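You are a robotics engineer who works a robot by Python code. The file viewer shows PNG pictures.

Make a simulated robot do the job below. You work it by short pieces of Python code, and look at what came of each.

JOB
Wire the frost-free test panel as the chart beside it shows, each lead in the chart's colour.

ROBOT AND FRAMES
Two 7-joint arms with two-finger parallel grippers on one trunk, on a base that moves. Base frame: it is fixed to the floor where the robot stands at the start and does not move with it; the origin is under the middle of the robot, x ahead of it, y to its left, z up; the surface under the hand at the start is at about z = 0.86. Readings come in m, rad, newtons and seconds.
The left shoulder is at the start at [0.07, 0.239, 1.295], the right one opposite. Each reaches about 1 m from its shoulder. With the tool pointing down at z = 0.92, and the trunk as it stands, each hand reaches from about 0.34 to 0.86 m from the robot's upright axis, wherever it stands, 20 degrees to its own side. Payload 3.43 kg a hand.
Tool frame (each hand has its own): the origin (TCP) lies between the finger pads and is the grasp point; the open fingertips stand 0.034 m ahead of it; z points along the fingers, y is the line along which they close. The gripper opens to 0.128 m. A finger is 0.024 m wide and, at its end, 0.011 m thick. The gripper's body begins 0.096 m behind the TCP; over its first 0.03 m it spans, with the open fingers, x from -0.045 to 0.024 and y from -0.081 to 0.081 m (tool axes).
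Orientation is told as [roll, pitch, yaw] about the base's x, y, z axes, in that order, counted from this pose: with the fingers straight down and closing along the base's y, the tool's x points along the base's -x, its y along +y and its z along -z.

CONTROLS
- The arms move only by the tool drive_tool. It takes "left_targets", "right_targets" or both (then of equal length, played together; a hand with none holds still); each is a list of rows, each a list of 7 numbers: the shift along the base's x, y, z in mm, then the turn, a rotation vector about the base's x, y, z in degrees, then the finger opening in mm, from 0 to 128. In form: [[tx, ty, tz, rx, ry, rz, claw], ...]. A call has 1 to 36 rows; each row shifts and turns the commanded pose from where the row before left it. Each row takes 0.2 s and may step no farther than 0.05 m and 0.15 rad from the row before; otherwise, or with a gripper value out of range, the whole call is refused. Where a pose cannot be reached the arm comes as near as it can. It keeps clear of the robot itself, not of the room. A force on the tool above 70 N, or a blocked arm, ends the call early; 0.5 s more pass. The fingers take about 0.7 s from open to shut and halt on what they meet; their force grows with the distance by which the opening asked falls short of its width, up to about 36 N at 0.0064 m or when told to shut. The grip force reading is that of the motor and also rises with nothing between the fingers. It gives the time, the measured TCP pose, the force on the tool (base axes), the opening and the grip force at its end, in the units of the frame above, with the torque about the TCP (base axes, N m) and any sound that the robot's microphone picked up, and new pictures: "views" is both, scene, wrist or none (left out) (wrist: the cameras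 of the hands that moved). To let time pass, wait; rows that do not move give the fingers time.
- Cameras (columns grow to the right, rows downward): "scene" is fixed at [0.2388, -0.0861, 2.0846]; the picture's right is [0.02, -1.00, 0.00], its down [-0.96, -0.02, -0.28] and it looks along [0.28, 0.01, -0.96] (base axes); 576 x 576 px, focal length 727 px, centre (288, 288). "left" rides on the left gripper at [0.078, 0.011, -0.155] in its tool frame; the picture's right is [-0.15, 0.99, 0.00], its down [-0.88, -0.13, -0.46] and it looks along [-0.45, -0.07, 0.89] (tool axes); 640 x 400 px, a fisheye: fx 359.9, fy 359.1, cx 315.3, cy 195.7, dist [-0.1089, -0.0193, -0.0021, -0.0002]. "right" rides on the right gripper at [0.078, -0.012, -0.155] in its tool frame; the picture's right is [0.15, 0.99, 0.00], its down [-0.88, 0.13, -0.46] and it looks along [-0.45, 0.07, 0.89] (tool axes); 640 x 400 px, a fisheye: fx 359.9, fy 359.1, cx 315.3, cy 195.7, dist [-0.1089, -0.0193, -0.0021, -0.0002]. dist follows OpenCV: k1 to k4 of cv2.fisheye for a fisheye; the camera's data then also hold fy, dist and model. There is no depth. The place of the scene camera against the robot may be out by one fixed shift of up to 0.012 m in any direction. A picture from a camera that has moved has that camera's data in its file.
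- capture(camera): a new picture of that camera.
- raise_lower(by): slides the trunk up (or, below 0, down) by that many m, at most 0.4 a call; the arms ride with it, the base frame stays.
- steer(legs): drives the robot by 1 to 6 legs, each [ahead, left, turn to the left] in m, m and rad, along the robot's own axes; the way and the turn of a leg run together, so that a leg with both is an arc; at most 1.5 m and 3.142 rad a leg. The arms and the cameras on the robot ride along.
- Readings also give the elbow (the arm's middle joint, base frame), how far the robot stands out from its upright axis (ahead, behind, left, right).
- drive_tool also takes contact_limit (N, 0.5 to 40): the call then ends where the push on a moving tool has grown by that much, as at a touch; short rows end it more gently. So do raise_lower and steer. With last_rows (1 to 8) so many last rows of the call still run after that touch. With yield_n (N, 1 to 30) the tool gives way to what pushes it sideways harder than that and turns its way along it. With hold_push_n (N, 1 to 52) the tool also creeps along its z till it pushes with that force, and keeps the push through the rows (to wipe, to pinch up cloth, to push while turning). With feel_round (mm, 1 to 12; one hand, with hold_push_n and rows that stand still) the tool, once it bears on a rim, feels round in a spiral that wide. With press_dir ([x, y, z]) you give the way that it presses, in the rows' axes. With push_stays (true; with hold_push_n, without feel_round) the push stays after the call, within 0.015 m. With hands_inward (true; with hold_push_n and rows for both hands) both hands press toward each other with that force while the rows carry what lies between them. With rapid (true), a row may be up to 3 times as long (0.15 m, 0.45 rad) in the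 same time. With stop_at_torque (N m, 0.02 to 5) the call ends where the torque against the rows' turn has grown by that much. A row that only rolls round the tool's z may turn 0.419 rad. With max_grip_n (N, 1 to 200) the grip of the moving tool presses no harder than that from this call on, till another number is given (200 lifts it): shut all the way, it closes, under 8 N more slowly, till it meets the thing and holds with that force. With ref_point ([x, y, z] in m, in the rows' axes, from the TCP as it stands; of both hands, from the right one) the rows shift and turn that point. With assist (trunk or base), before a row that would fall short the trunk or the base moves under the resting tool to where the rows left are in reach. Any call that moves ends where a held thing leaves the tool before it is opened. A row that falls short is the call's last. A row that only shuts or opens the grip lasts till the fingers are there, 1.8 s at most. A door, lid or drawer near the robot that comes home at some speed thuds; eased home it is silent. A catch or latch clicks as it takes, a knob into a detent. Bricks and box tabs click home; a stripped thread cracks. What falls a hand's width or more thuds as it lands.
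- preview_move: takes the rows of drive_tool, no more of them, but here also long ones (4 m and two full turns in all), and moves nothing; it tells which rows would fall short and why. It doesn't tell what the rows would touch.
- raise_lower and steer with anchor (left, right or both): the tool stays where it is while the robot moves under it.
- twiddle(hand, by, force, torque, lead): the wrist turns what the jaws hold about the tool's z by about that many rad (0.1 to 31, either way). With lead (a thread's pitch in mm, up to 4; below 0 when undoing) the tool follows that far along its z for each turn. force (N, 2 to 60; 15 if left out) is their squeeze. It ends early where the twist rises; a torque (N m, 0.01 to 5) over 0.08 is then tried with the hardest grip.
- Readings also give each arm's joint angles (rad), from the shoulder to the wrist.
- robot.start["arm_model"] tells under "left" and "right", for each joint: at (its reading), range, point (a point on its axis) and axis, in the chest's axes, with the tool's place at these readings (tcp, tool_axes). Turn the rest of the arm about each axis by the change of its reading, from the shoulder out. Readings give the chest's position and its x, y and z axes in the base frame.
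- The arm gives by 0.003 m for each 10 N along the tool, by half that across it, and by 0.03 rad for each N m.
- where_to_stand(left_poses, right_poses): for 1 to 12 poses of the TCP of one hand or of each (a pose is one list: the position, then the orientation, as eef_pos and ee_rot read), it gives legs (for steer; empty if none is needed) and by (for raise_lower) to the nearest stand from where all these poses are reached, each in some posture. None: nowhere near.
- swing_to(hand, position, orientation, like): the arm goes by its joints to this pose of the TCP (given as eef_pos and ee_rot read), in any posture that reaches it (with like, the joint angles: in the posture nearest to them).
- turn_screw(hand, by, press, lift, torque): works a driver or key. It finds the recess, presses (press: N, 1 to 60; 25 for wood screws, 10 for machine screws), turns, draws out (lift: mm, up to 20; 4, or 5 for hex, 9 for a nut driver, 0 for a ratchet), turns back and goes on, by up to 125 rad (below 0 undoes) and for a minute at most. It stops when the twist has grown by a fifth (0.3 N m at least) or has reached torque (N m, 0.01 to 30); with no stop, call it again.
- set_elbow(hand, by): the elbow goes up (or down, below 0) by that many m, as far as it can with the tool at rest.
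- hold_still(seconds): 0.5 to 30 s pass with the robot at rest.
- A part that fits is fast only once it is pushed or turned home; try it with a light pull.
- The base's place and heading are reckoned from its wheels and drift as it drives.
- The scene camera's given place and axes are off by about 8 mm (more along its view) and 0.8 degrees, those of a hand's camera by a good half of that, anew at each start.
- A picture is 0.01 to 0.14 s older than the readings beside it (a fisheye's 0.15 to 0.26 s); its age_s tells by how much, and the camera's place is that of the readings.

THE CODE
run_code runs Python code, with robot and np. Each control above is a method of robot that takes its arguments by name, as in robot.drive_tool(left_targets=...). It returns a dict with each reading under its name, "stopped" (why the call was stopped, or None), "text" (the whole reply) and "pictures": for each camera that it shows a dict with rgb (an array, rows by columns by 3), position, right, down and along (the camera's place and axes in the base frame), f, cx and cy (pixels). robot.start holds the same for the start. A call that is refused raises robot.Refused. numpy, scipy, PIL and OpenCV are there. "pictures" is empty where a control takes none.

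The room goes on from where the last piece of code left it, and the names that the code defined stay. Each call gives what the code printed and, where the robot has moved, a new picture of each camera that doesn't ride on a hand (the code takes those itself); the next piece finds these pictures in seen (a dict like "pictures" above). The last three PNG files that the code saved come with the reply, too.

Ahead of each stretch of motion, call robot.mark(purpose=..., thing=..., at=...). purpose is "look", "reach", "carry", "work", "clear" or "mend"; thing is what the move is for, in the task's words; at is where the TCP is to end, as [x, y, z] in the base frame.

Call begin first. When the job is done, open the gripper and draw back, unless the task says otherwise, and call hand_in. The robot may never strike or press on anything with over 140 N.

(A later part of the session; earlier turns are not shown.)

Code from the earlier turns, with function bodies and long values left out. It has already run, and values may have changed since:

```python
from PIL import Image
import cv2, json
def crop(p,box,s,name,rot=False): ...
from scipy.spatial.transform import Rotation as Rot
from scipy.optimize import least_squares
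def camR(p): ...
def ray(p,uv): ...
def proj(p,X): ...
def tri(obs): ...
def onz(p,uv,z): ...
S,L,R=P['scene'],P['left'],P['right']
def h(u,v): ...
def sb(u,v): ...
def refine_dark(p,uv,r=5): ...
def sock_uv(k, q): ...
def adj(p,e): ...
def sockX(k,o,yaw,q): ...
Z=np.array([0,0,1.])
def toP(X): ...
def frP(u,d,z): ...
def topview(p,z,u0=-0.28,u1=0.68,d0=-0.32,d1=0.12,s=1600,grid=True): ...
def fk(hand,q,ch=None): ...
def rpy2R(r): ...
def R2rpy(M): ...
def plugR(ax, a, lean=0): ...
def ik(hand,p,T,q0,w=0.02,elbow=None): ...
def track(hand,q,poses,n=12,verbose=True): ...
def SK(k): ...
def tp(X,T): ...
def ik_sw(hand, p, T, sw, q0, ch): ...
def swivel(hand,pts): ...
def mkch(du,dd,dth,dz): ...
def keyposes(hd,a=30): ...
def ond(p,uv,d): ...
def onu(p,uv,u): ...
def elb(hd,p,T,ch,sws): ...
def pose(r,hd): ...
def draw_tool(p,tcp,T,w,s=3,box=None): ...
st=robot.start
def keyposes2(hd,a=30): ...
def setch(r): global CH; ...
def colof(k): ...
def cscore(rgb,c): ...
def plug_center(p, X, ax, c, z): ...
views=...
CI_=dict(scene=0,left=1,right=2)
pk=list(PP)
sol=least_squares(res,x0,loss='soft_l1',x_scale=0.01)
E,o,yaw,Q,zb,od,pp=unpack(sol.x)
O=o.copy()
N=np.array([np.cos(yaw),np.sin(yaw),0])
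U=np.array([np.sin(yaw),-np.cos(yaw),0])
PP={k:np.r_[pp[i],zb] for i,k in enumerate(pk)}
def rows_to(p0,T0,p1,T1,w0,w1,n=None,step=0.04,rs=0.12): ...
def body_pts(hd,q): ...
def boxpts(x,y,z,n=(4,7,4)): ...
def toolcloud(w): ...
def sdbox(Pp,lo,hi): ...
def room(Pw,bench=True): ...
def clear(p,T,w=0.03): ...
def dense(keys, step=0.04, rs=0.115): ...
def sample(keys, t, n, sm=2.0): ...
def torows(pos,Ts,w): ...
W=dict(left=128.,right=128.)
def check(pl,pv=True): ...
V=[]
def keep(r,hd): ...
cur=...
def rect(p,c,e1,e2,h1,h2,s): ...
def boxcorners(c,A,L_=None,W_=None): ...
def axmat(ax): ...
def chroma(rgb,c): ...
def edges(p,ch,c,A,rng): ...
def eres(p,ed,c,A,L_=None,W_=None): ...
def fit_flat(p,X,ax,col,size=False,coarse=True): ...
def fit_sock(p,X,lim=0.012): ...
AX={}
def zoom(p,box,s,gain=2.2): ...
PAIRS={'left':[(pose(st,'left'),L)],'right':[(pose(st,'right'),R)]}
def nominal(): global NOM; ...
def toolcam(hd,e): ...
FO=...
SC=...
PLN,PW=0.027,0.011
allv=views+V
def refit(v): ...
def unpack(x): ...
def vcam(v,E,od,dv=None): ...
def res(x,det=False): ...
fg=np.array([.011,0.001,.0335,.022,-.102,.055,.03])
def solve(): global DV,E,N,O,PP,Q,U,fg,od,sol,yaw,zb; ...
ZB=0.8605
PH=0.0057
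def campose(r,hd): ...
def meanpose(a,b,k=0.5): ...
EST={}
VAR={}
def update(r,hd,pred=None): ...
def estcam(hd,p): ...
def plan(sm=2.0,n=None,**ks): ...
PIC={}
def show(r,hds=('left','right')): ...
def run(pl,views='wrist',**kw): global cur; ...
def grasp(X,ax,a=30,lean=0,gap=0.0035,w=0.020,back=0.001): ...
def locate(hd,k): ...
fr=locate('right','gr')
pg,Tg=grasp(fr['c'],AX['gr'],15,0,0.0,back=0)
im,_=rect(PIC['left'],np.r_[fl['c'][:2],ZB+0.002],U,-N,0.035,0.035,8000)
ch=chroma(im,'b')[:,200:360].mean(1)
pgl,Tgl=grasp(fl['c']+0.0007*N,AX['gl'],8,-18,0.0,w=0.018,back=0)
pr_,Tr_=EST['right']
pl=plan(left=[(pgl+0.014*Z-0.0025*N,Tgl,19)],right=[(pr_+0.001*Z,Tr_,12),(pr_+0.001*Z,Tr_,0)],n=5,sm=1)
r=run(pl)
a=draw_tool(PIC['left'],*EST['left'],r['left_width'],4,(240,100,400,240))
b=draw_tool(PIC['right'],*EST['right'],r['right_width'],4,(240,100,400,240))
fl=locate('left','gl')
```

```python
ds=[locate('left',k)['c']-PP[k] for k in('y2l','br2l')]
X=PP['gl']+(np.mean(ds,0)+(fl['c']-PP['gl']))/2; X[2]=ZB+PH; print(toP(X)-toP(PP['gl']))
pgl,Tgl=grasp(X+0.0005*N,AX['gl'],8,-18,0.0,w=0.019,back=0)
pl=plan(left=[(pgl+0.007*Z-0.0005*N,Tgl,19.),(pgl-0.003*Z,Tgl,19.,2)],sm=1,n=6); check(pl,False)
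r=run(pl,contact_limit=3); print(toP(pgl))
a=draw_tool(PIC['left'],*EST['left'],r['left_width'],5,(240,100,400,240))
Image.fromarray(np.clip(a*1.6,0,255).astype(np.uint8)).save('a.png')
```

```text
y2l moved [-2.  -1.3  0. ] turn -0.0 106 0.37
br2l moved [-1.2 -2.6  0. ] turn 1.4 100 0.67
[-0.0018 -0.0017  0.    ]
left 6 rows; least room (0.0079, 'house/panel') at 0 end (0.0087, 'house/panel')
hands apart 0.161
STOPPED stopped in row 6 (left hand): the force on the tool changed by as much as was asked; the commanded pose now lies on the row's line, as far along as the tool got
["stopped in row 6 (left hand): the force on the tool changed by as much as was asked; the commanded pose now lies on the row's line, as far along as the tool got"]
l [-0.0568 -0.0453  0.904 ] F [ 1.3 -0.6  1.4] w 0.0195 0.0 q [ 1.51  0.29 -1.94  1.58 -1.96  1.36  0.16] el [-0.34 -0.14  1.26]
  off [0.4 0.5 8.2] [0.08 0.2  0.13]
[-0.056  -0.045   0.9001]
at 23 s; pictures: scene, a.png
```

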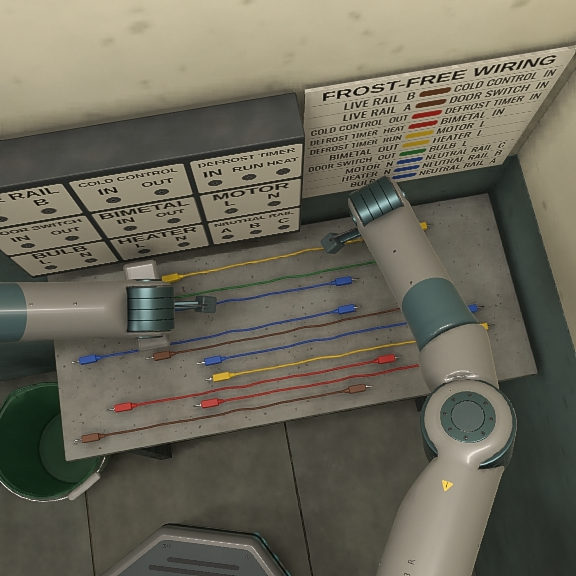

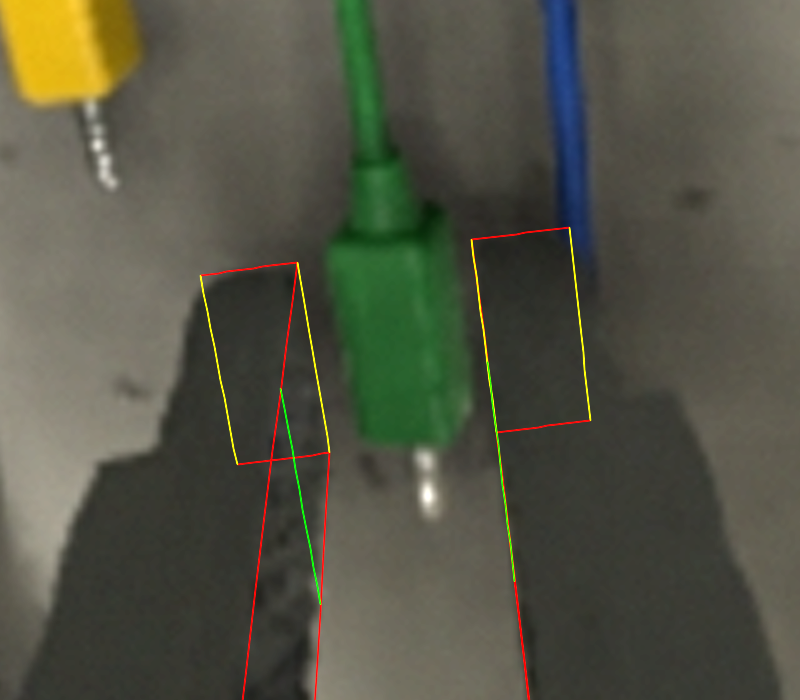

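```python
pgl,Tgl=grasp(X+0.0008*N,AX['gl'],8,-18,0.0,w=0.0145,back=0)
p0,_=EST['left']; print(toP(pgl),toP(p0))
pl=plan(left=[(p0+0.0008*N+0.0005*Z,Tgl,14.5)],sm=0,n=2); pl['left'][2][1:]=14.5
r=run(pl,views='none')
pl=plan(left=[(pgl-0.001*Z,Tgl,14.5)],sm=0,n=3)
r=run(pl,contact_limit=3)
a=draw_tool(PIC['left'],*EST['left'],r['left_width'],5,(240,100,400,240))
Image.fromarray(np.clip(a*1.6,0,255).astype(np.uint8)).save('a.png')
```

```text
[-0.056  -0.0445  0.8994] [-0.0568 -0.0453  0.904 ]
l [-0.0567 -0.0443  0.905 ] F [-0.5 -1.2 -0.6] w 0.0143 0.1 q [ 1.51  0.29 -1.94  1.59 -1.96  1.36  0.16] el [-0.34 -0.14  1.26]
  off [ 0.5 -0.1  1.2] [ 0.15 -0.31 -0.52]
STOPPED stopped in row 3 (left hand): the force on the tool changed by as much as was asked; the commanded pose now lies on the row's line, as far along as the tool got
["stopped in row 3 (left hand): the force on the tool changed by as much as was asked; the commanded pose now lies on the row's line, as far along as the tool got"]
l [-0.0569 -0.0445  0.8999] F [-0.1  0.3  1.5] w 0.0142 0.2 q [ 1.5   0.29 -1.94  1.58 -1.97  1.35  0.17] el [-0.34 -0.14  1.25]
  off [0.  0.8 2.1] [-0.16 -0.27  0.02]
at 25 s; pictures: scene, a.png
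```

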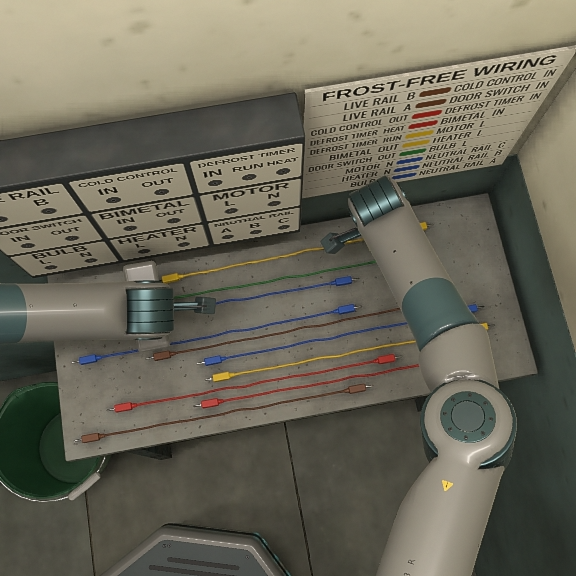

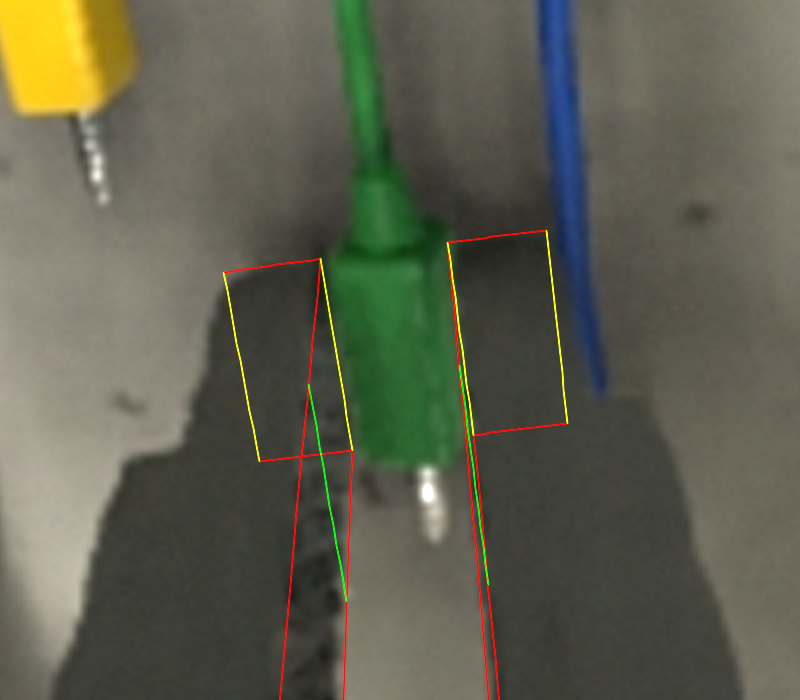

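```python
def grip(views='wrist',n=1,**ws):
    pl={}
    for hd,w in ws.items():
        p,T=EST[hd]; pl[hd]=(np.array([p]*(n+1)),np.array([T]*(n+1)),np.array([W[hd]]+[float(w)]*n))
    return run(pl,views=views)
r=grip(left=0)
a=draw_tool(PIC['left'],*EST['left'],r['left_width'],5,(240,100,400,240))
Image.fromarray(np.clip(a*1.6,0,255).astype(np.uint8)).save('a.png')
```

```text
l [-0.0565 -0.0446  0.9002] F [-0.4 -0.7  2.2] w 0.0115 35.6 q [ 1.5   0.29 -1.94  1.58 -1.97  1.36  0.17] el [-0.34 -0.14  1.25]
  off [ 0.6 -0.5  0.4] [ 0.11  0.01 -0.05]
at 26 s; pictures: scene, a.png
```

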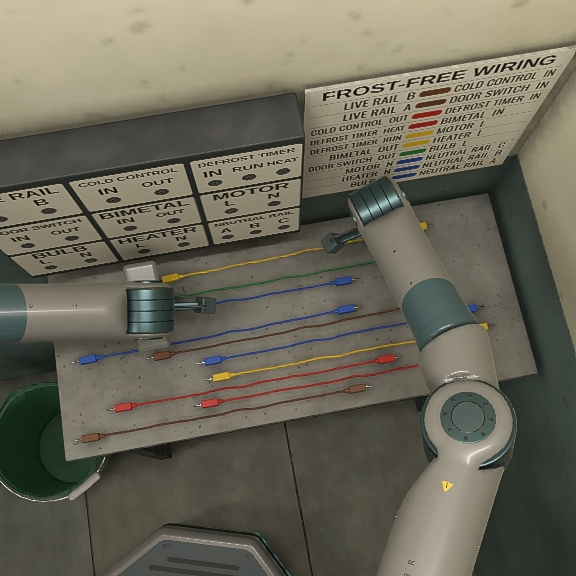

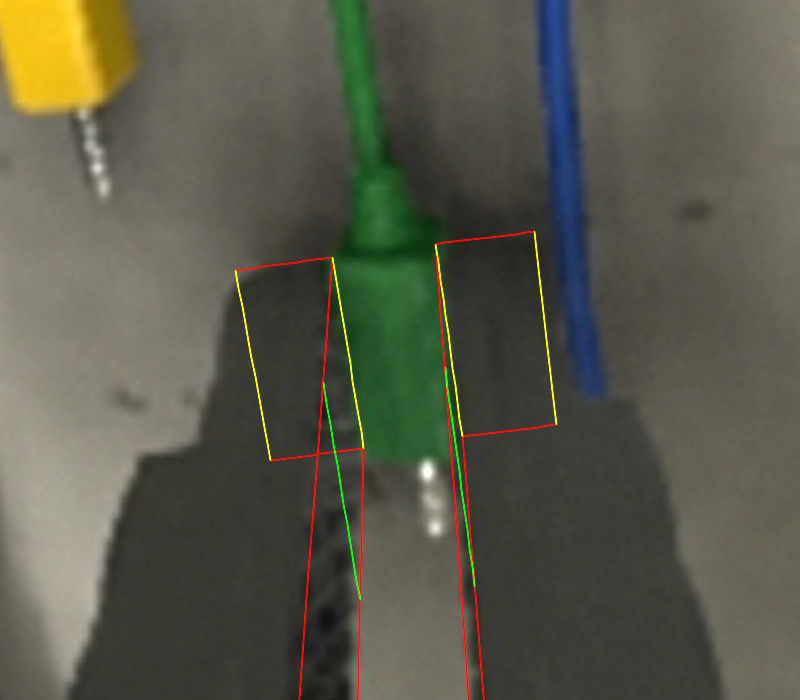

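```python
HOLD={}
def sethold(hd,X,ax,a):
    p,T=EST[hd]; c=T.T@(np.array(X)-p); c[1]=0; HOLD[hd]=dict(c=c,a=a)
def held(hd,X,ax,lean=0):
    T=plugR(ax,HOLD[hd]['a'],lean); return np.array(X)-T@HOLD[hd]['c'],T
sethold('right',fr['c'],AX['gr'],15); sethold('left',np.r_[X[:2],ZB+0.0073],AX['gl'],8); print(HOLD)
def lay(ul,dl,ur,dr):
    A_=frP(ul,dl,ZB+PH);B_=frP(ur,dr,ZB+PH); a=(B_-A_)/np.linalg.norm(B_-A_); return A_,A_+a*0.4385,a
A_,B_,a=lay(-0.075,-0.181,0.36,-0.249); print(toP(B_))
Xl=np.r_[X[:2],ZB+0.0073]; Xr=fr['c']
kl=[(*held('left',Xl+0.03*Z-0.014*N+0.001*U,AX['gl'],-18),0,1.5),(*held('left',Xl*0.6+A_*0.4+0.075*Z,-U,-12),0),(*held('left',A_+0.06*Z,-a),0),(*held('left',A_+0.001*Z,-a),0,1.5)]
kr=[(*held('right',Xr+0.03*Z-0.014*N-0.001*U,AX['gr']),0,1.5),(*held('right',Xr*0.6+B_*0.4+0.075*Z,U),0),(*held('right',B_+0.06*Z,a),0),(*held('right',B_+0.0005*Z,a),0,1.5)]
def plan2(ts,sm=2.0,**ks):
    # both hands on one clock; ts: rows for each key
    t=np.r_[0,np.cumsum(ts)]; n=int(np.ceil(t[-1]+sm))
    return {hd:sample([(*EST[hd],W[hd])]+list(k),t,n,sm) for hd,k in ks.items()}
def span(pl):
    c={hd:pl[hd][0]+pl[hd][1]@HOLD[hd]['c'] for hd in pl}; d=np.linalg.norm(c['left']-c['right'],axis=1); print('span',np.round(d,3))
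pl=plan2([2,2.5,4,3],left=kl,right=kr); check(pl); span(pl)
robot.mark(purpose='carry',thing='green lead, out from under the panel',at=list(map(float,kl[-1][0])))
r=run(pl)
Image.fromarray(np.hstack([PIC['left']['rgb'],PIC['right']['rgb']])).save('a.png')
```

```text
{'right': {'c': array([0.0011, 0.    , 0.0322]), 'a': 15}, 'left': {'c': array([0.0004, 0.    , 0.0342]), 'a': 8}}
[ 0.3582 -0.2487  0.8662]
left 14 rows; least room (0.0086, 'house/panel') at 0 end (0.1104, 'house/panel')
right 14 rows; least room (0.0184, 'cam/panel') at 0 end (0.1241, 'house/bench')
hands apart 0.159
every row is in reach
span [0.44  0.44  0.439 0.438 0.438 0.438 0.438 0.438 0.438 0.438 0.438 0.439 0.439 0.439 0.439]
l [-0.0699 -0.1823  0.902 ] F [-1.  -1.1  7.7] w 0.0111 36.6 q [ 1.46  0.33 -1.87  1.82 -1.75  1.41  0.1 ] el [-0.36 -0.14  1.24]
r [ 0.3506 -0.247   0.8975] F [ 0.3 -0.3 -0.5] w 0.0109 32.1 q [ 1.47  0.84 -1.9   1.78 -1.91  1.39 -0.68] el [ 0.46 -0.51  1.26]
  off [-0.8 -1.7  2. ] [ 0.03 -0.11 -0.07]
  off [-0.2  2.2 -1.5] [ 0.05 -0.16  0.14]
at 30 s; pictures: scene, a.png
```

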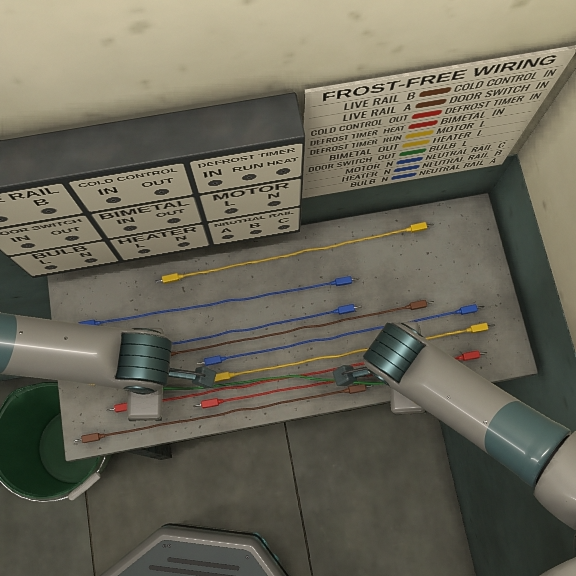

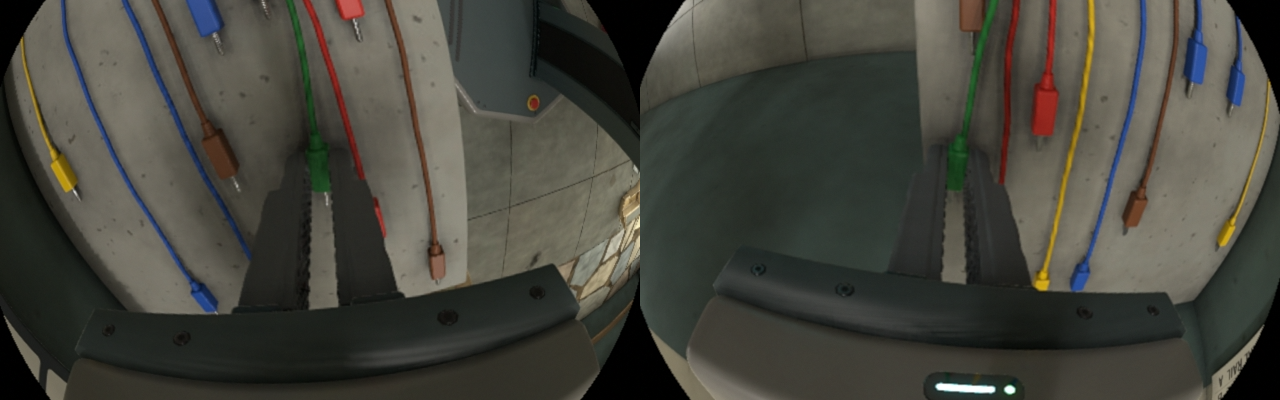

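```python
PP['gl']=A_.copy();PP['gr']=B_.copy();AX['gl']=-a;AX['gr']=a.copy()
robot.mark(purpose='clear',thing='green lead',at=list(map(float,EST['left'][0]+0.04*Z)))
r=grip(views='none',n=2,left=19,right=19)
pg,Tg=grasp(PP['y2r'],AX['y2r'],10,15.5,0.0,w=0.02,back=0)
pl_,Tl_=EST['left'];pr_,Tr_=EST['right']
axw=-U*np.cos(.35)+N*np.sin(.35); pw,Tw=grasp(frP(0.02,-0.07,0),axw,12,-15)
kl=[(pl_+0.04*Z,Tl_,19),(pw*0.5+pl_*0.5+0.07*Z,Tw,24),(pw+0.07*Z,Tw,24)]
kr=[(pr_+0.04*Z,Tr_,19),(pg*0.7+pr_*0.3+0.06*Z,Tg,24),(pg+0.022*Z,Tg,24)]
pl=plan2([1.5,5,2.5],left=kl,right=kr); check(pl)
robot.mark(purpose='reach',thing='rear yellow lead, right plug',at=list(map(float,pg)))
r=run(pl)
fr=locate('right','y2r'); f=locate('left','y2l')
Image.fromarray(np.hstack([PIC['left']['rgb'],PIC['right']['rgb']])).save('a.png')
```

```text
l [-0.07   -0.1817  0.9024] F [ 0.3 -0.1  0.4] w 0.0194 0.0 q [ 1.47  0.33 -1.87  1.82 -1.75  1.41  0.1 ] el [-0.36 -0.14  1.24]
r [ 0.3503 -0.2474  0.8977] F [ 0.6 -0.2  0.5] w 0.0189 0.0 q [ 1.47  0.84 -1.9   1.79 -1.91  1.39 -0.68] el [ 0.46 -0.51  1.26]
  off [1.7 0.6 1. ] [ 0.1   0.25 -0.05]
  off [-1.5  0.6  0.6] [0.06 0.02 0.06]
left 11 rows; least room (0.0388, 'house/panel') at 11 end (0.0388, 'house/panel')
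right 11 rows; least room (0.0085, 'house/wall') at 11 end (0.0085, 'house/wall')
hands apart 0.156
every row is in reach
l [ 0.0241 -0.081   0.9735] F [-0.1  0.4 -0.1] w 0.0234 0.1 q [ 1.58  0.15 -1.86  1.56 -1.86  1.44 -0.13] el [-0.28 -0.15  1.3 ]
r [0.4179 0.0058 0.9224] F [0.3 1.3 0.5] w 0.0239 0.0 q [ 1.42  0.5  -1.72  0.87 -1.76  1.06 -1.42] el [ 0.37 -0.39  1.23]
  off [2.2 0.6 1.1] [-0.04  0.31  0.23]
  off [-1.9 -0.3  1. ] [-0.15  0.23  0.09]
y2r moved [ 1.  -0.1  0. ] turn 0.7 91 0.26
Traceback (most recent call last):
  File "code29", line 13, in <module>
    fr=locate('right','y2r'); f=locate('left','y2l')
                                ~~~~~~^^^^^^^^^^^^^^
  File "code23", line 53, in locate
    print(k,'moved',np.round((toP(f['c'])-toP(PP[k]))*1000,1),'turn %.1f'%np.degrees(np.cross(AX[k],f['ax'])[2]),f['n'],round(f['rms'],2)); return f
                                  ~^^^^^
TypeError: 'NoneType' object is not subscriptable
at 36 s; pictures: scene
```

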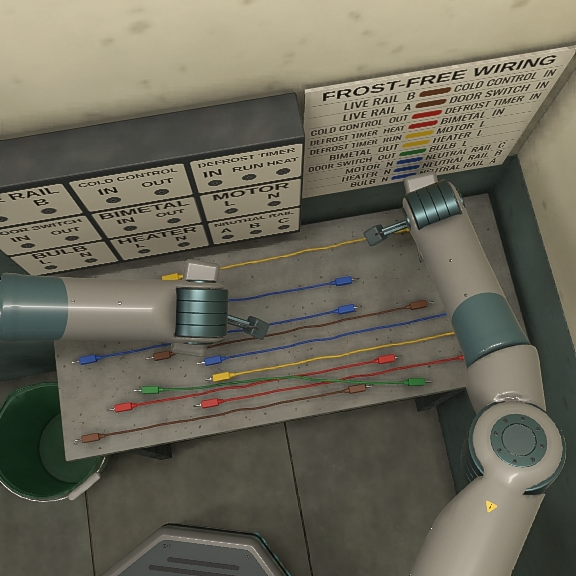

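```python
pg,Tg=grasp(fr['c'],AX['y2r'],10,15.5,0.0003,w=0.017,back=0)
pl=plan(right=[(pg+0.011*Z-0.001*N,Tg,17),(pg,Tg,17,2)],sm=1,n=4); pl['right'][2][1:]=17; check(pl,False)
r=run(pl,contact_limit=3,views='none'); print(toP(pg))
if abs(EST['right'][0][2]-pg[2])<0.002: r=grip(right=0)
sethold('right',np.r_[fr['c'][:2],ZB+0.007],AX['y2r'],10); print(HOLD['right'])
a=draw_tool(PIC['left'],*EST['left'],r['left_width'],2); b=draw_tool(PIC['right'],*EST['right'],r['right_width'],5,(240,100,400,260))
Image.fromarray(np.clip(np.hstack([a,b])*1.6,0,255).astype(np.uint8)).save('a.png')
```

```text
right 4 rows; least room (0.0086, 'house/wall') at 4 end (0.0086, 'house/wall')
hands apart 0.171
r [0.4185 0.0065 0.8998] F [0.2 0.2 0.2] w 0.0166 0.0 q [ 1.38  0.48 -1.71  0.82 -1.75  1.03 -1.44] el [ 0.36 -0.39  1.22]
  off [ 0.4  0.9 -0.3] [-0.15  0.23  0.09]
[0.4188 0.0063 0.8999]
r [0.418  0.0062 0.9011] F [-1.4 -0.4  3.7] w 0.0107 35.8 q [ 1.38  0.48 -1.71  0.83 -1.76  1.03 -1.44] el [ 0.36 -0.39  1.22]
  off [-0.6  0.8  2.2] [ 0.05 -0.34  0.03]
{'c': array([-0.0005,  0.    ,  0.0356]), 'a': 10}
at 38 s; pictures: scene
```

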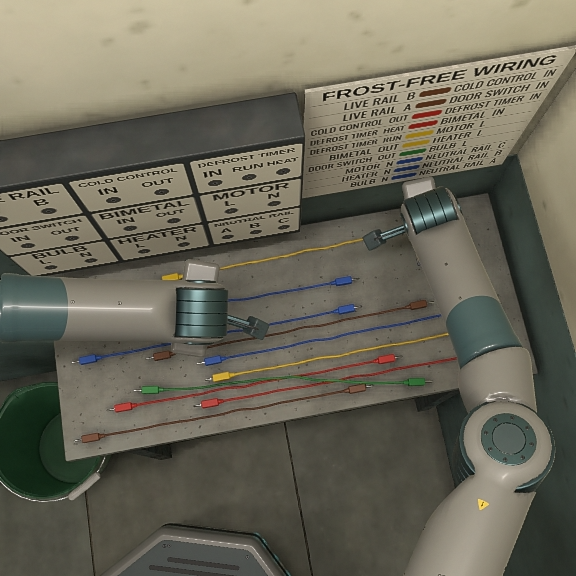

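View /workdir/runs/start0/a.png

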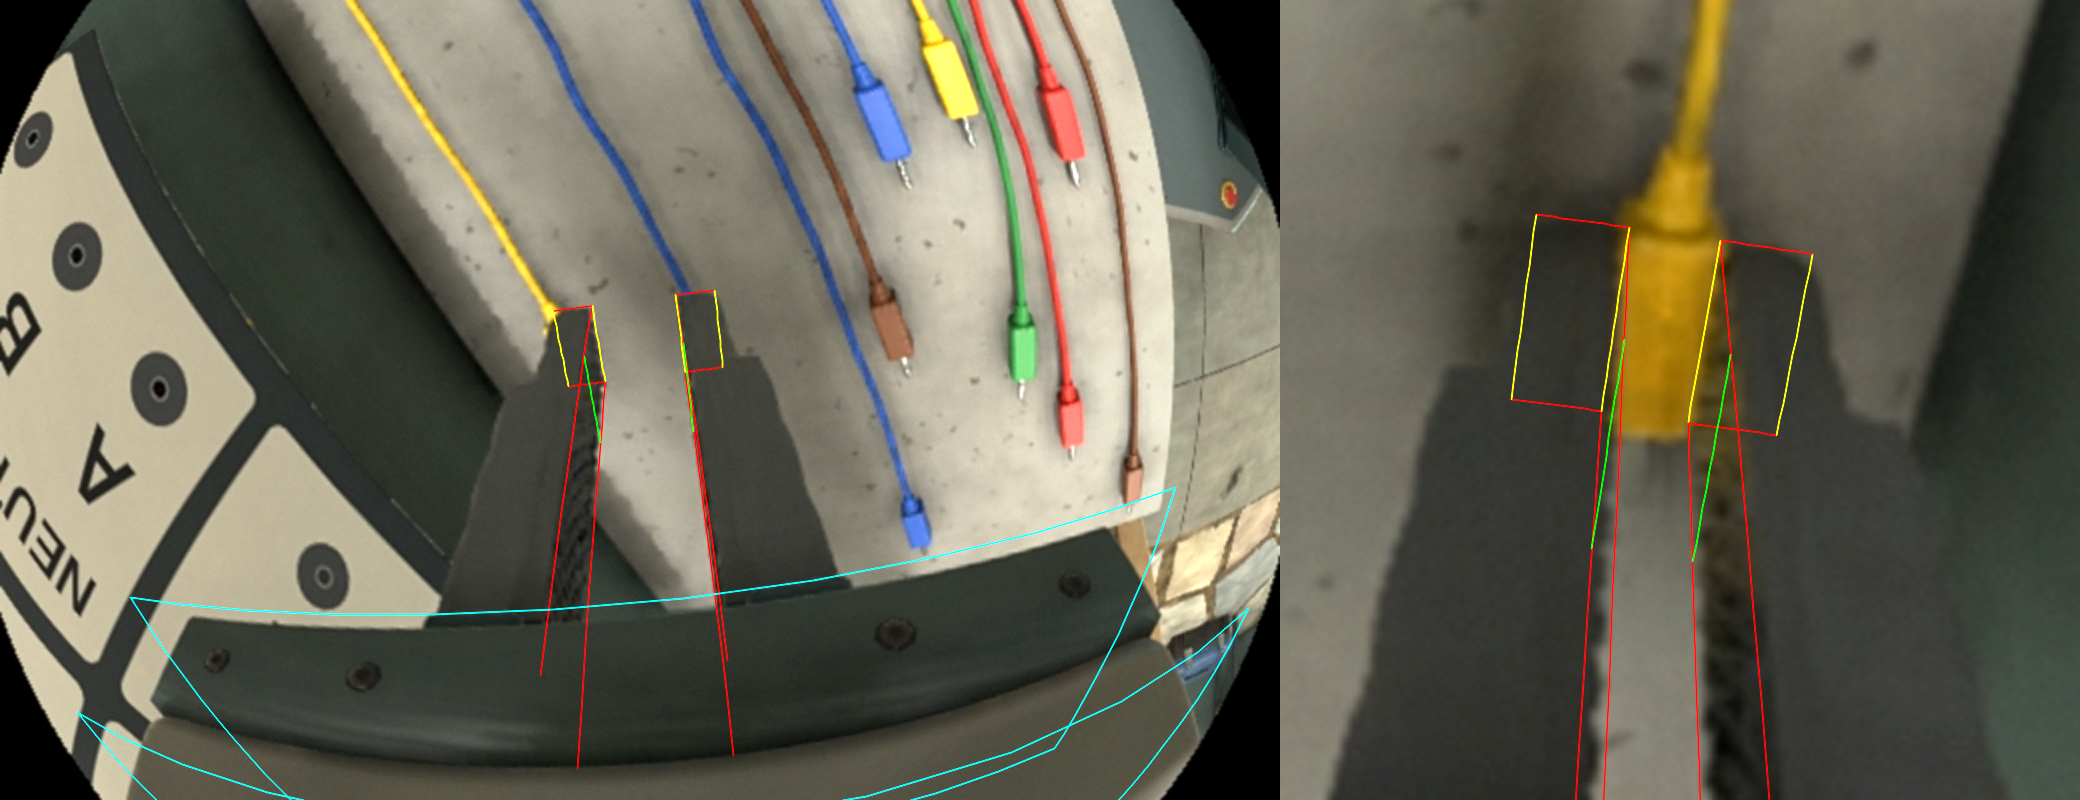

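```python
def elbows(pl,every=2):
    out={}
    for hd,(pos,Ts,w) in pl.items():
        q=np.array(cur[hd+'_joint angles']); off=EST[hd][0]-fk(hd,q)[0]; um=-9;dm=9;j6=0;err=0
        for i in list(range(every,len(pos),every))+[len(pos)-1]:
            q,e1,e2=ik(hd,pos[i]-off,Ts[i],q); pts=fk(hd,q)[2]; e=toP(pts[3]); um=max(um,e[0]); j6=max(j6,q[5]); err=max(err,e1+0.1*e2)
            fa=toP(np.linspace(pts[3],pts[5],8)); rad=np.linspace(0.075,0.052,8); dm=min(dm,(sdbox(fa,(-.211,0,.99),(.211,.07,1.316))-rad).min())
        print(hd,'elbow umax %.3f'%um,'forearm to panel %.3f'%dm,'j6max %.2f'%j6,'err %.4f'%err,'q',np.round(q,2)); out[hd]=um
    return out
HOLD['right']['c'][2]=0.035
C_=np.r_[PP['y2l'][:2],ZB+PH]
def arc(rad,ang,hh,pitch,lean,yw):
    t=np.radians(ang); X=C_+rad*(U*np.cos(t)-N*np.sin(t))+hh*Z; y=np.radians(yw); pt=np.radians(pitch)
    ax=(U*np.cos(y)-N*np.sin(y))*np.cos(pt)+Z*np.sin(pt); return (*held('right',X,ax,lean),0)
kr=[arc(0.432,-0.5,0.04,0,15,0),arc(0.385,8,0.15,5,10,3),arc(0.365,24,0.17,10,-5,8),arc(0.375,36,0.17,12,-12,10),(*arc(0.425,36,0.17,12,-12,10),1.5)]
pl=plan(right=kr); check(pl); elbows(pl); print(toP(kr[-1][0]))
```

```text
right 13 rows; least room (0.0089, 'house/wall') at 0 end (0.1106, 'wrist/panel')
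hands apart 0.040
every row is in reach
right elbow umax 0.430 forearm to panel 0.066 j6max 1.81 err 0.0000 q [ 1.73  0.7  -1.85  1.73 -1.56  1.81 -0.69]
[ 0.3182 -0.2389  1.0677]
at 38 s; pictures: scene
```

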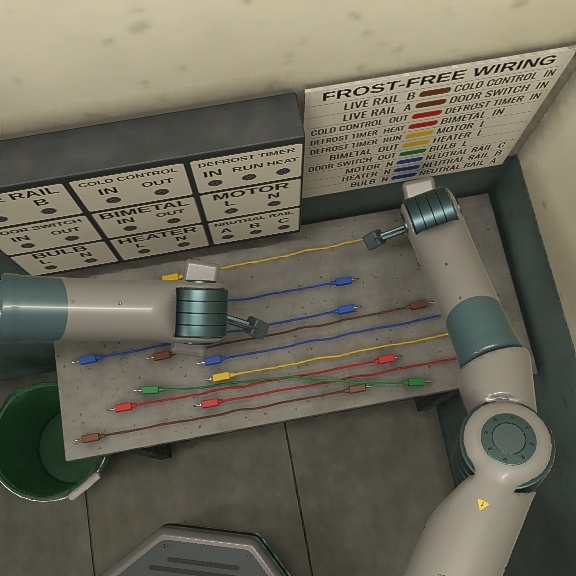

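```python
kr=[arc(0.432,-0.5,0.04,0,15,0),arc(0.395,8,0.14,0,10,0),arc(0.382,24,0.155,0,-5,0),arc(0.388,36,0.155,2,-14,0),(*arc(0.435,36,0.155,4,-16,0),1.5)]
pl=plan(right=kr); check(pl); o_=elbows(pl)
assert o_['right']<0.465
robot.mark(purpose='carry',thing='rear yellow lead, out from under the panel',at=list(map(float,kr[-1][0])))
r=run(pl,views='both')
rl=robot.capture(camera='left'); PIC['left']=estcam('left',rl['pictures']['left'])
def scam(p=None): return adj(p or robot.capture(camera='scene')['pictures']['scene'],E[0])
Image.fromarray(cv2.resize(PIC['left']['rgb'],None,fx=2,fy=2,interpolation=cv2.INTER_CUBIC)).save('a.png')
Image.fromarray(topview(PIC['left'],ZB+PH,-0.12,0.2,-0.2,0.06,3500)).save('b.png')
```

```text
right 13 rows; least room (0.0089, 'house/wall') at 0 end (0.1217, 'wrist/panel')
hands apart 0.068
every row is in reach
right elbow umax 0.443 forearm to panel 0.101 j6max 1.76 err 0.0000 q [ 1.71  0.76 -1.83  1.71 -1.53  1.76 -0.95]
r [ 0.3302 -0.2442  1.0532] F [ 0.8  0.8 -0.4] w 0.0108 35.4 q [ 1.7   0.76 -1.82  1.71 -1.54  1.77 -0.95] el [ 0.44 -0.47  1.33]
  off [ 0.2 -1.1 -0.5] [-0.05  0.29  0.06]
at 41 s; pictures: scene, a.png, b.png
```

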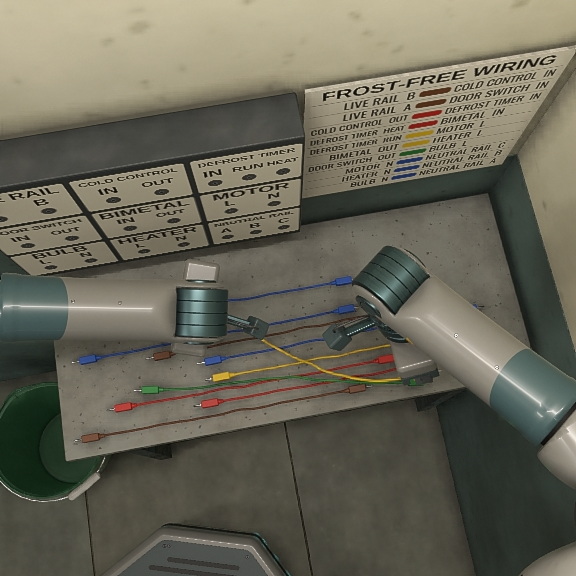

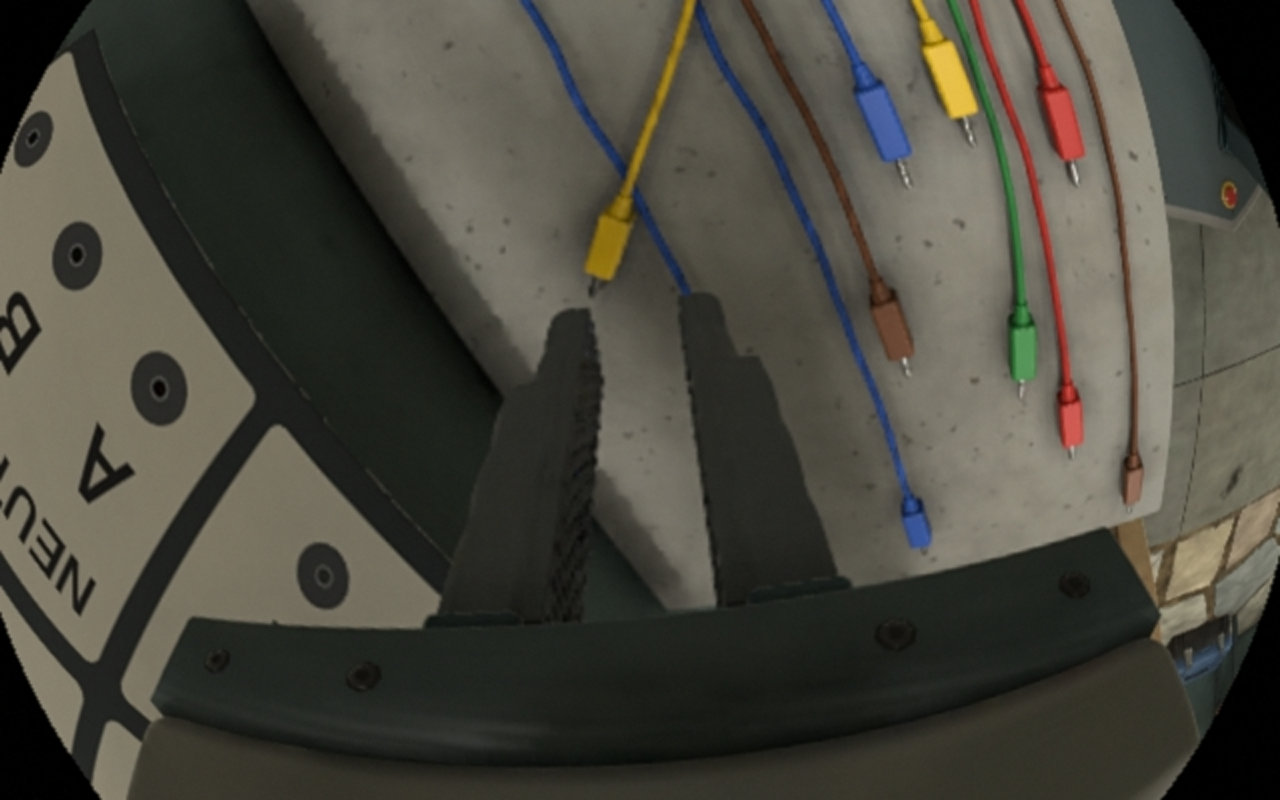

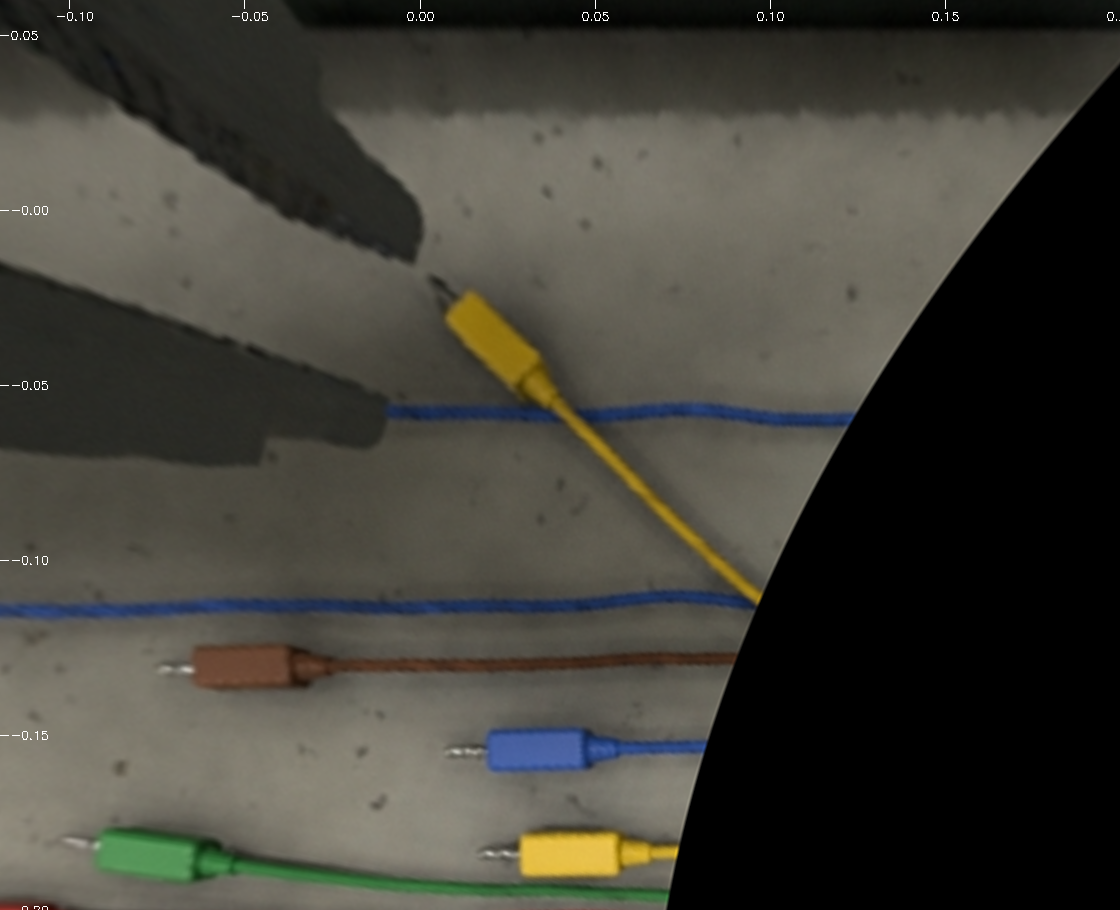

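```python
ax0=(-U+N)/np.sqrt(2)
f=fit_flat(PIC['left'],frP(0.021,-0.036,ZB+PH),ax0,'y',size=True); print(toP(f['c']),np.degrees(np.arctan2(f['ax']@N,-f['ax']@U)),f['n'],f['rms'],f['size'])
def drawbox(p,c,A,s=8,half=(40,40),pin=0.014):
    uv0=proj(p,c); x0,y0=int(uv0[0]-half[0]),int(uv0[1]-half[1]); x0=max(x0,0);y0=max(y0,0)
    im=p['rgb'][y0:y0+2*half[1],x0:x0+2*half[0]].astype(float); im=np.clip(im*min(2.5,200/np.percentile(im,97)),0,255).astype(np.uint8)
    im=cv2.resize(im,None,fx=s,fy=s,interpolation=cv2.INTER_CUBIC); tf=lambda X:tuple(np.round((proj(p,X)-[x0,y0]+.5)*s-.5).astype(int))
    cs=boxcorners(c,A)
    for i in range(8):
        for b in(1,2,4):
            if not i&b: cv2.line(im,tf(cs[i]),tf(cs[i|b]),(255,255,255),1,cv2.LINE_AA)
    cv2.line(im,tf(c+A[:,0]*PLN/2),tf(c+A[:,0]*(PLN/2+pin)),(255,0,255),1,cv2.LINE_AA)
    return im
Image.fromarray(drawbox(PIC['left'],f['c'],axmat(f['ax']))).save('a.png')
for a_,ln in((25,0),(25,-5),(30,-4),(20,-8)):
    pg,Tg=grasp(f['c'],f['ax'],a_,ln,0.003,back=-0.003); print(a_,ln,clear(pg,Tg))
pg,Tg=grasp(f['c'],f['ax'],27,-5,0.003,back=-0.003)
pl=plan(left=[(pg+0.025*Z-0.004*N,Tg,24)]); check(pl); elbows(pl)
```

```text
[ 0.0218 -0.0382  0.8662] 44.156377469410906 74 0.14439581773085275 (np.float64(24.670354967820007), np.float64(11.057902281937979))
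25 0 (0.0004, 'house/panel')
25 -5 (0.0092, 'house/panel')
30 -4 (0.0155, 'house/panel')
20 -8 (0.0066, 'house/panel')
left 7 rows; least room (0.0165, 'house/panel') at 7 end (0.0165, 'house/panel')
hands apart 0.041
every row is in reach
left elbow umax -0.216 forearm to panel 0.078 j6max 1.47 err 0.0000 q [ 1.54  0.   -2.    1.32 -1.86  1.47 -0.62]
at 41 s; pictures: scene, a.png
```

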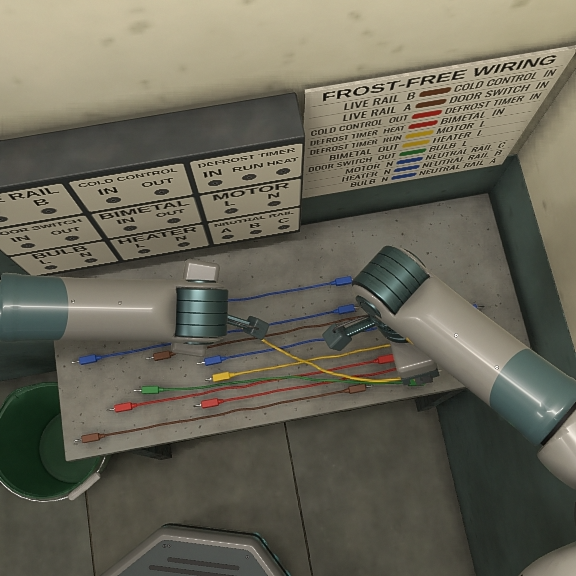

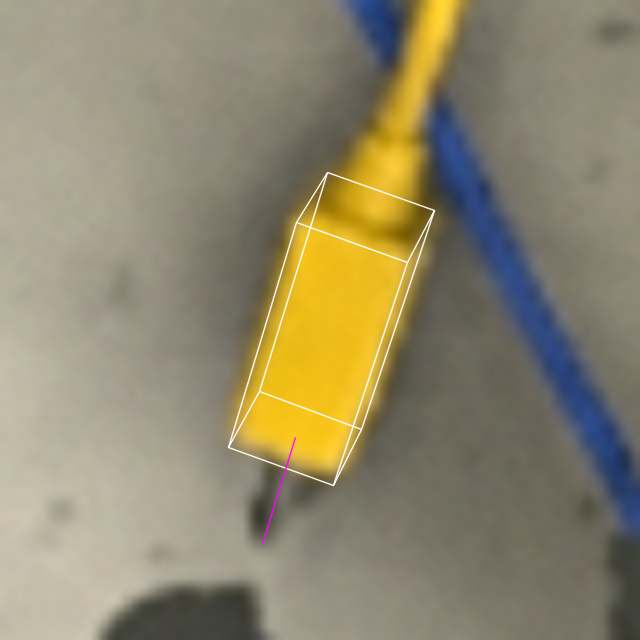

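```python
robot.mark(purpose='reach',thing='rear yellow lead, left plug',at=list(map(float,pg)))
r=run(pl)
PP['y2l']=f['c'];AX['y2l']=f['ax']
f2=locate('left','y2l')
Image.fromarray(drawbox(PIC['left'],f2['c'],axmat(f2['ax']),8,(60,50))).save('a.png')
if np.linalg.norm(f2['c']-f['c'])<0.004:
    pg,Tg=grasp(f2['c'],f2['ax'],27,-5,0.003,back=-0.003)
    pl=plan(left=[(pg+0.012*Z,Tg,20),(pg,Tg,20,2)],sm=1,n=4); pl['left'][2][1:]=20; check(pl,False)
    r=run(pl,contact_limit=3,views='none'); print(toP(pg))
    if abs(EST['left'][0][2]-pg[2])<0.0025: r=grip(left=0)
    Image.fromarray(np.clip(draw_tool(PIC['left'],*EST['left'],r['left_width'],5,(240,100,400,260))*1.6,0,255).astype(np.uint8)).save('b.png')
```

```text
l [ 0.0287 -0.053   0.9247] F [ 0.1 -0.2  0.5] w 0.0234 0.0 q [ 1.54  0.   -2.    1.33 -1.87  1.46 -0.61] el [-0.22 -0.17  1.27]
  off [ 0.1 -0.3 -1.7] [-0.22  0.12 -0.05]
y2l moved [ 1.6 -1.3  0. ] turn -0.4 87 0.24
left 4 rows; least room (0.0141, 'house/panel') at 2 end (0.0141, 'house/panel')
hands apart 0.041
l [ 0.0298 -0.0507  0.901 ] F [ 0.3 -0.8 -0.2] w 0.0205 0.4 q [ 1.5  -0.01 -2.02  1.29 -1.89  1.44 -0.62] el [-0.21 -0.17  1.25]
  off [-1.2  0.8  1.1] [-0.17  0.09 -0.09]
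[ 0.0301 -0.0504  0.9006]
l [ 0.0298 -0.0512  0.9006] F [-0.7 -0.4  1.2] w 0.0108 36.4 q [ 1.5  -0.01 -2.02  1.28 -1.9   1.44 -0.62] el [-0.21 -0.17  1.26]
  off [-0.9  0.3  0.4] [ 0.13 -0.32 -0.16]
at 46 s; pictures: scene, a.png, b.png
```

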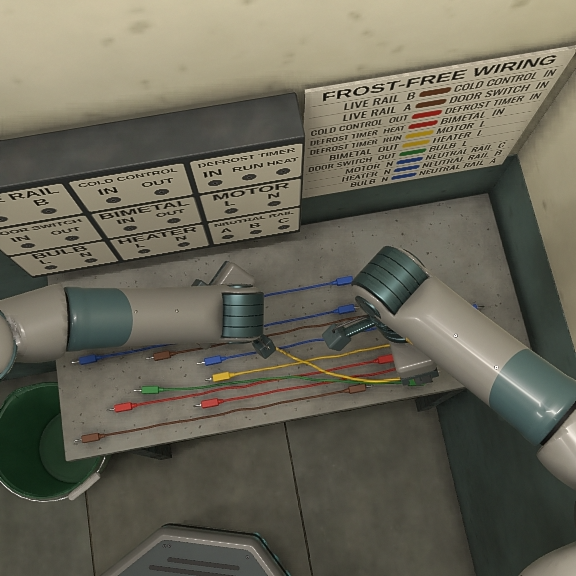

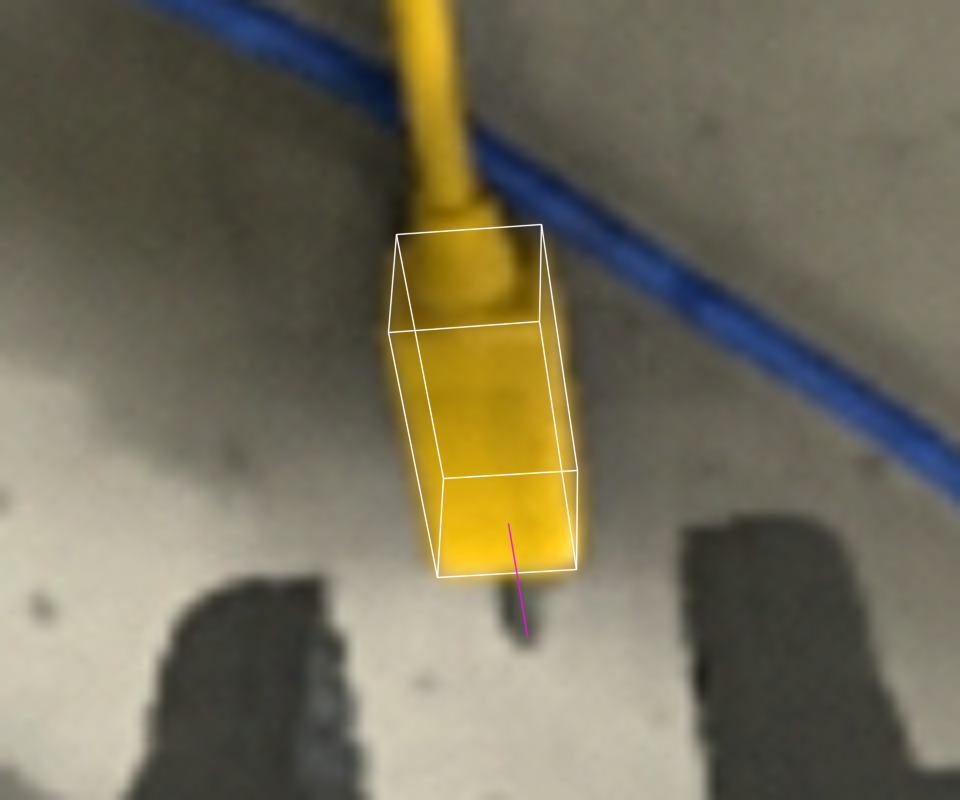

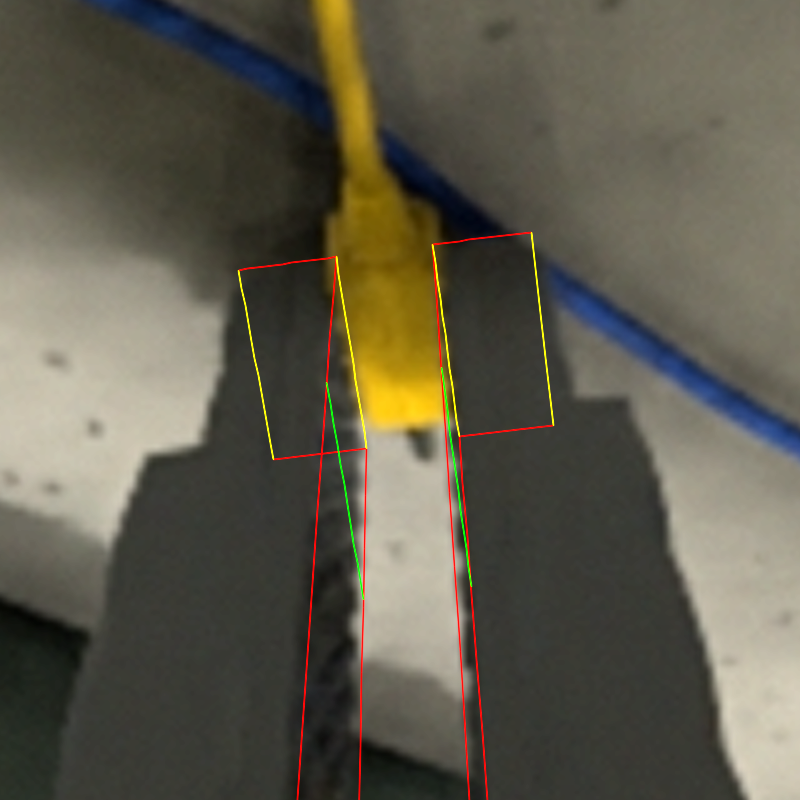

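```python
sethold('left',f2['c']+0.001*Z,f2['ax'],33); print(HOLD)
A_,B_,a=lay(-0.033,-0.160,0.403,-0.201)
def pitched(ax,deg): t=np.radians(deg); return ax*np.cos(t)+Z*np.sin(t)
Xl=EST['left'][0]+EST['left'][1]@HOLD['left']['c']; Xr=EST['right'][0]+EST['right'][1]@HOLD['right']['c']
for pit in(0,10,16):
    kl=[(EST['left'][0]+0.035*Z-0.02*N+0.008*U,EST['left'][1],0),(*held('left',A_+0.07*Z,-a),0),(*held('left',A_+0.002*Z,-a),0)]
    kr=[(EST['right'][0]-0.01*Z+0.012*U,EST['right'][1],0),(*held('right',B_+0.07*Z-0.004*a,pitched(a,pit)),0),(*held('right',B_+(0.001+0.016*np.sin(np.radians(pit)))*Z,pitched(a,pit)),0)]
    pl=plan2([2,7,3],left=kl,right=kr); print(pit); check(pl); span(pl); elbows(pl)
```

```text
{'right': {'c': array([-0.0005,  0.    ,  0.035 ]), 'a': 10}, 'left': {'c': array([0.0039, 0.    , 0.0358]), 'a': 33}}
0
left 14 rows; least room (0.0152, 'house/panel') at 0 end (0.0956, 'house/panel')
right 14 rows; least room (0.121, 'wrist/panel') at 0 end (0.1315, 'house/bench')
hands apart 0.034
every row is in reach
span [0.411 0.408 0.4   0.392 0.389 0.392 0.396 0.403 0.411 0.422 0.431 0.436 0.437 0.438 0.439]
left elbow umax -0.198 forearm to panel 0.093 j6max 1.79 err 0.0000 q [ 1.45 -0.05 -1.97  1.3  -1.58  1.73  0.01]
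right elbow umax 0.468 forearm to panel 0.144 j6max 1.76 err 0.0000 q [ 1.46  0.83 -1.84  1.55 -1.8   1.31 -0.99]
10
left 14 rows; least room (0.0152, 'house/panel') at 0 end (0.0956, 'house/panel')
right 14 rows; least room (0.121, 'wrist/panel') at 0 end (0.1242, 'house/bench')
hands apart 0.033
every row is in reach
span [0.411 0.408 0.4   0.392 0.389 0.391 0.396 0.402 0.411 0.422 0.431 0.436 0.437 0.438 0.439]
left elbow umax -0.198 forearm to panel 0.093 j6max 1.79 err 0.0000 q [ 1.45 -0.05 -1.97  1.3  -1.58  1.73  0.01]
right elbow umax 0.455 forearm to panel 0.144 j6max 1.76 err 0.0000 q [ 1.48  0.77 -1.9   1.6  -1.94  1.4  -0.84]
16
left 14 rows; least room (0.0152, 'house/panel') at 0 end (0.0956, 'house/panel')
right 14 rows; least room (0.1181, 'house/bench') at 14 end (0.1181, 'house/bench')
hands apart 0.032
every row is in reach
span [0.411 0.408 0.4   0.392 0.389 0.391 0.396 0.403 0.411 0.422 0.431 0.436 0.437 0.438 0.439]
left elbow umax -0.198 forearm to panel 0.093 j6max 1.79 err 0.0000 q [ 1.45 -0.05 -1.97  1.3  -1.58  1.73  0.01]
right elbow umax 0.449 forearm to panel 0.144 j6max 1.76 err 0.0000 q [ 1.48  0.73 -1.94  1.62 -2.    1.47 -0.76]
at 46 s; pictures: scene
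```

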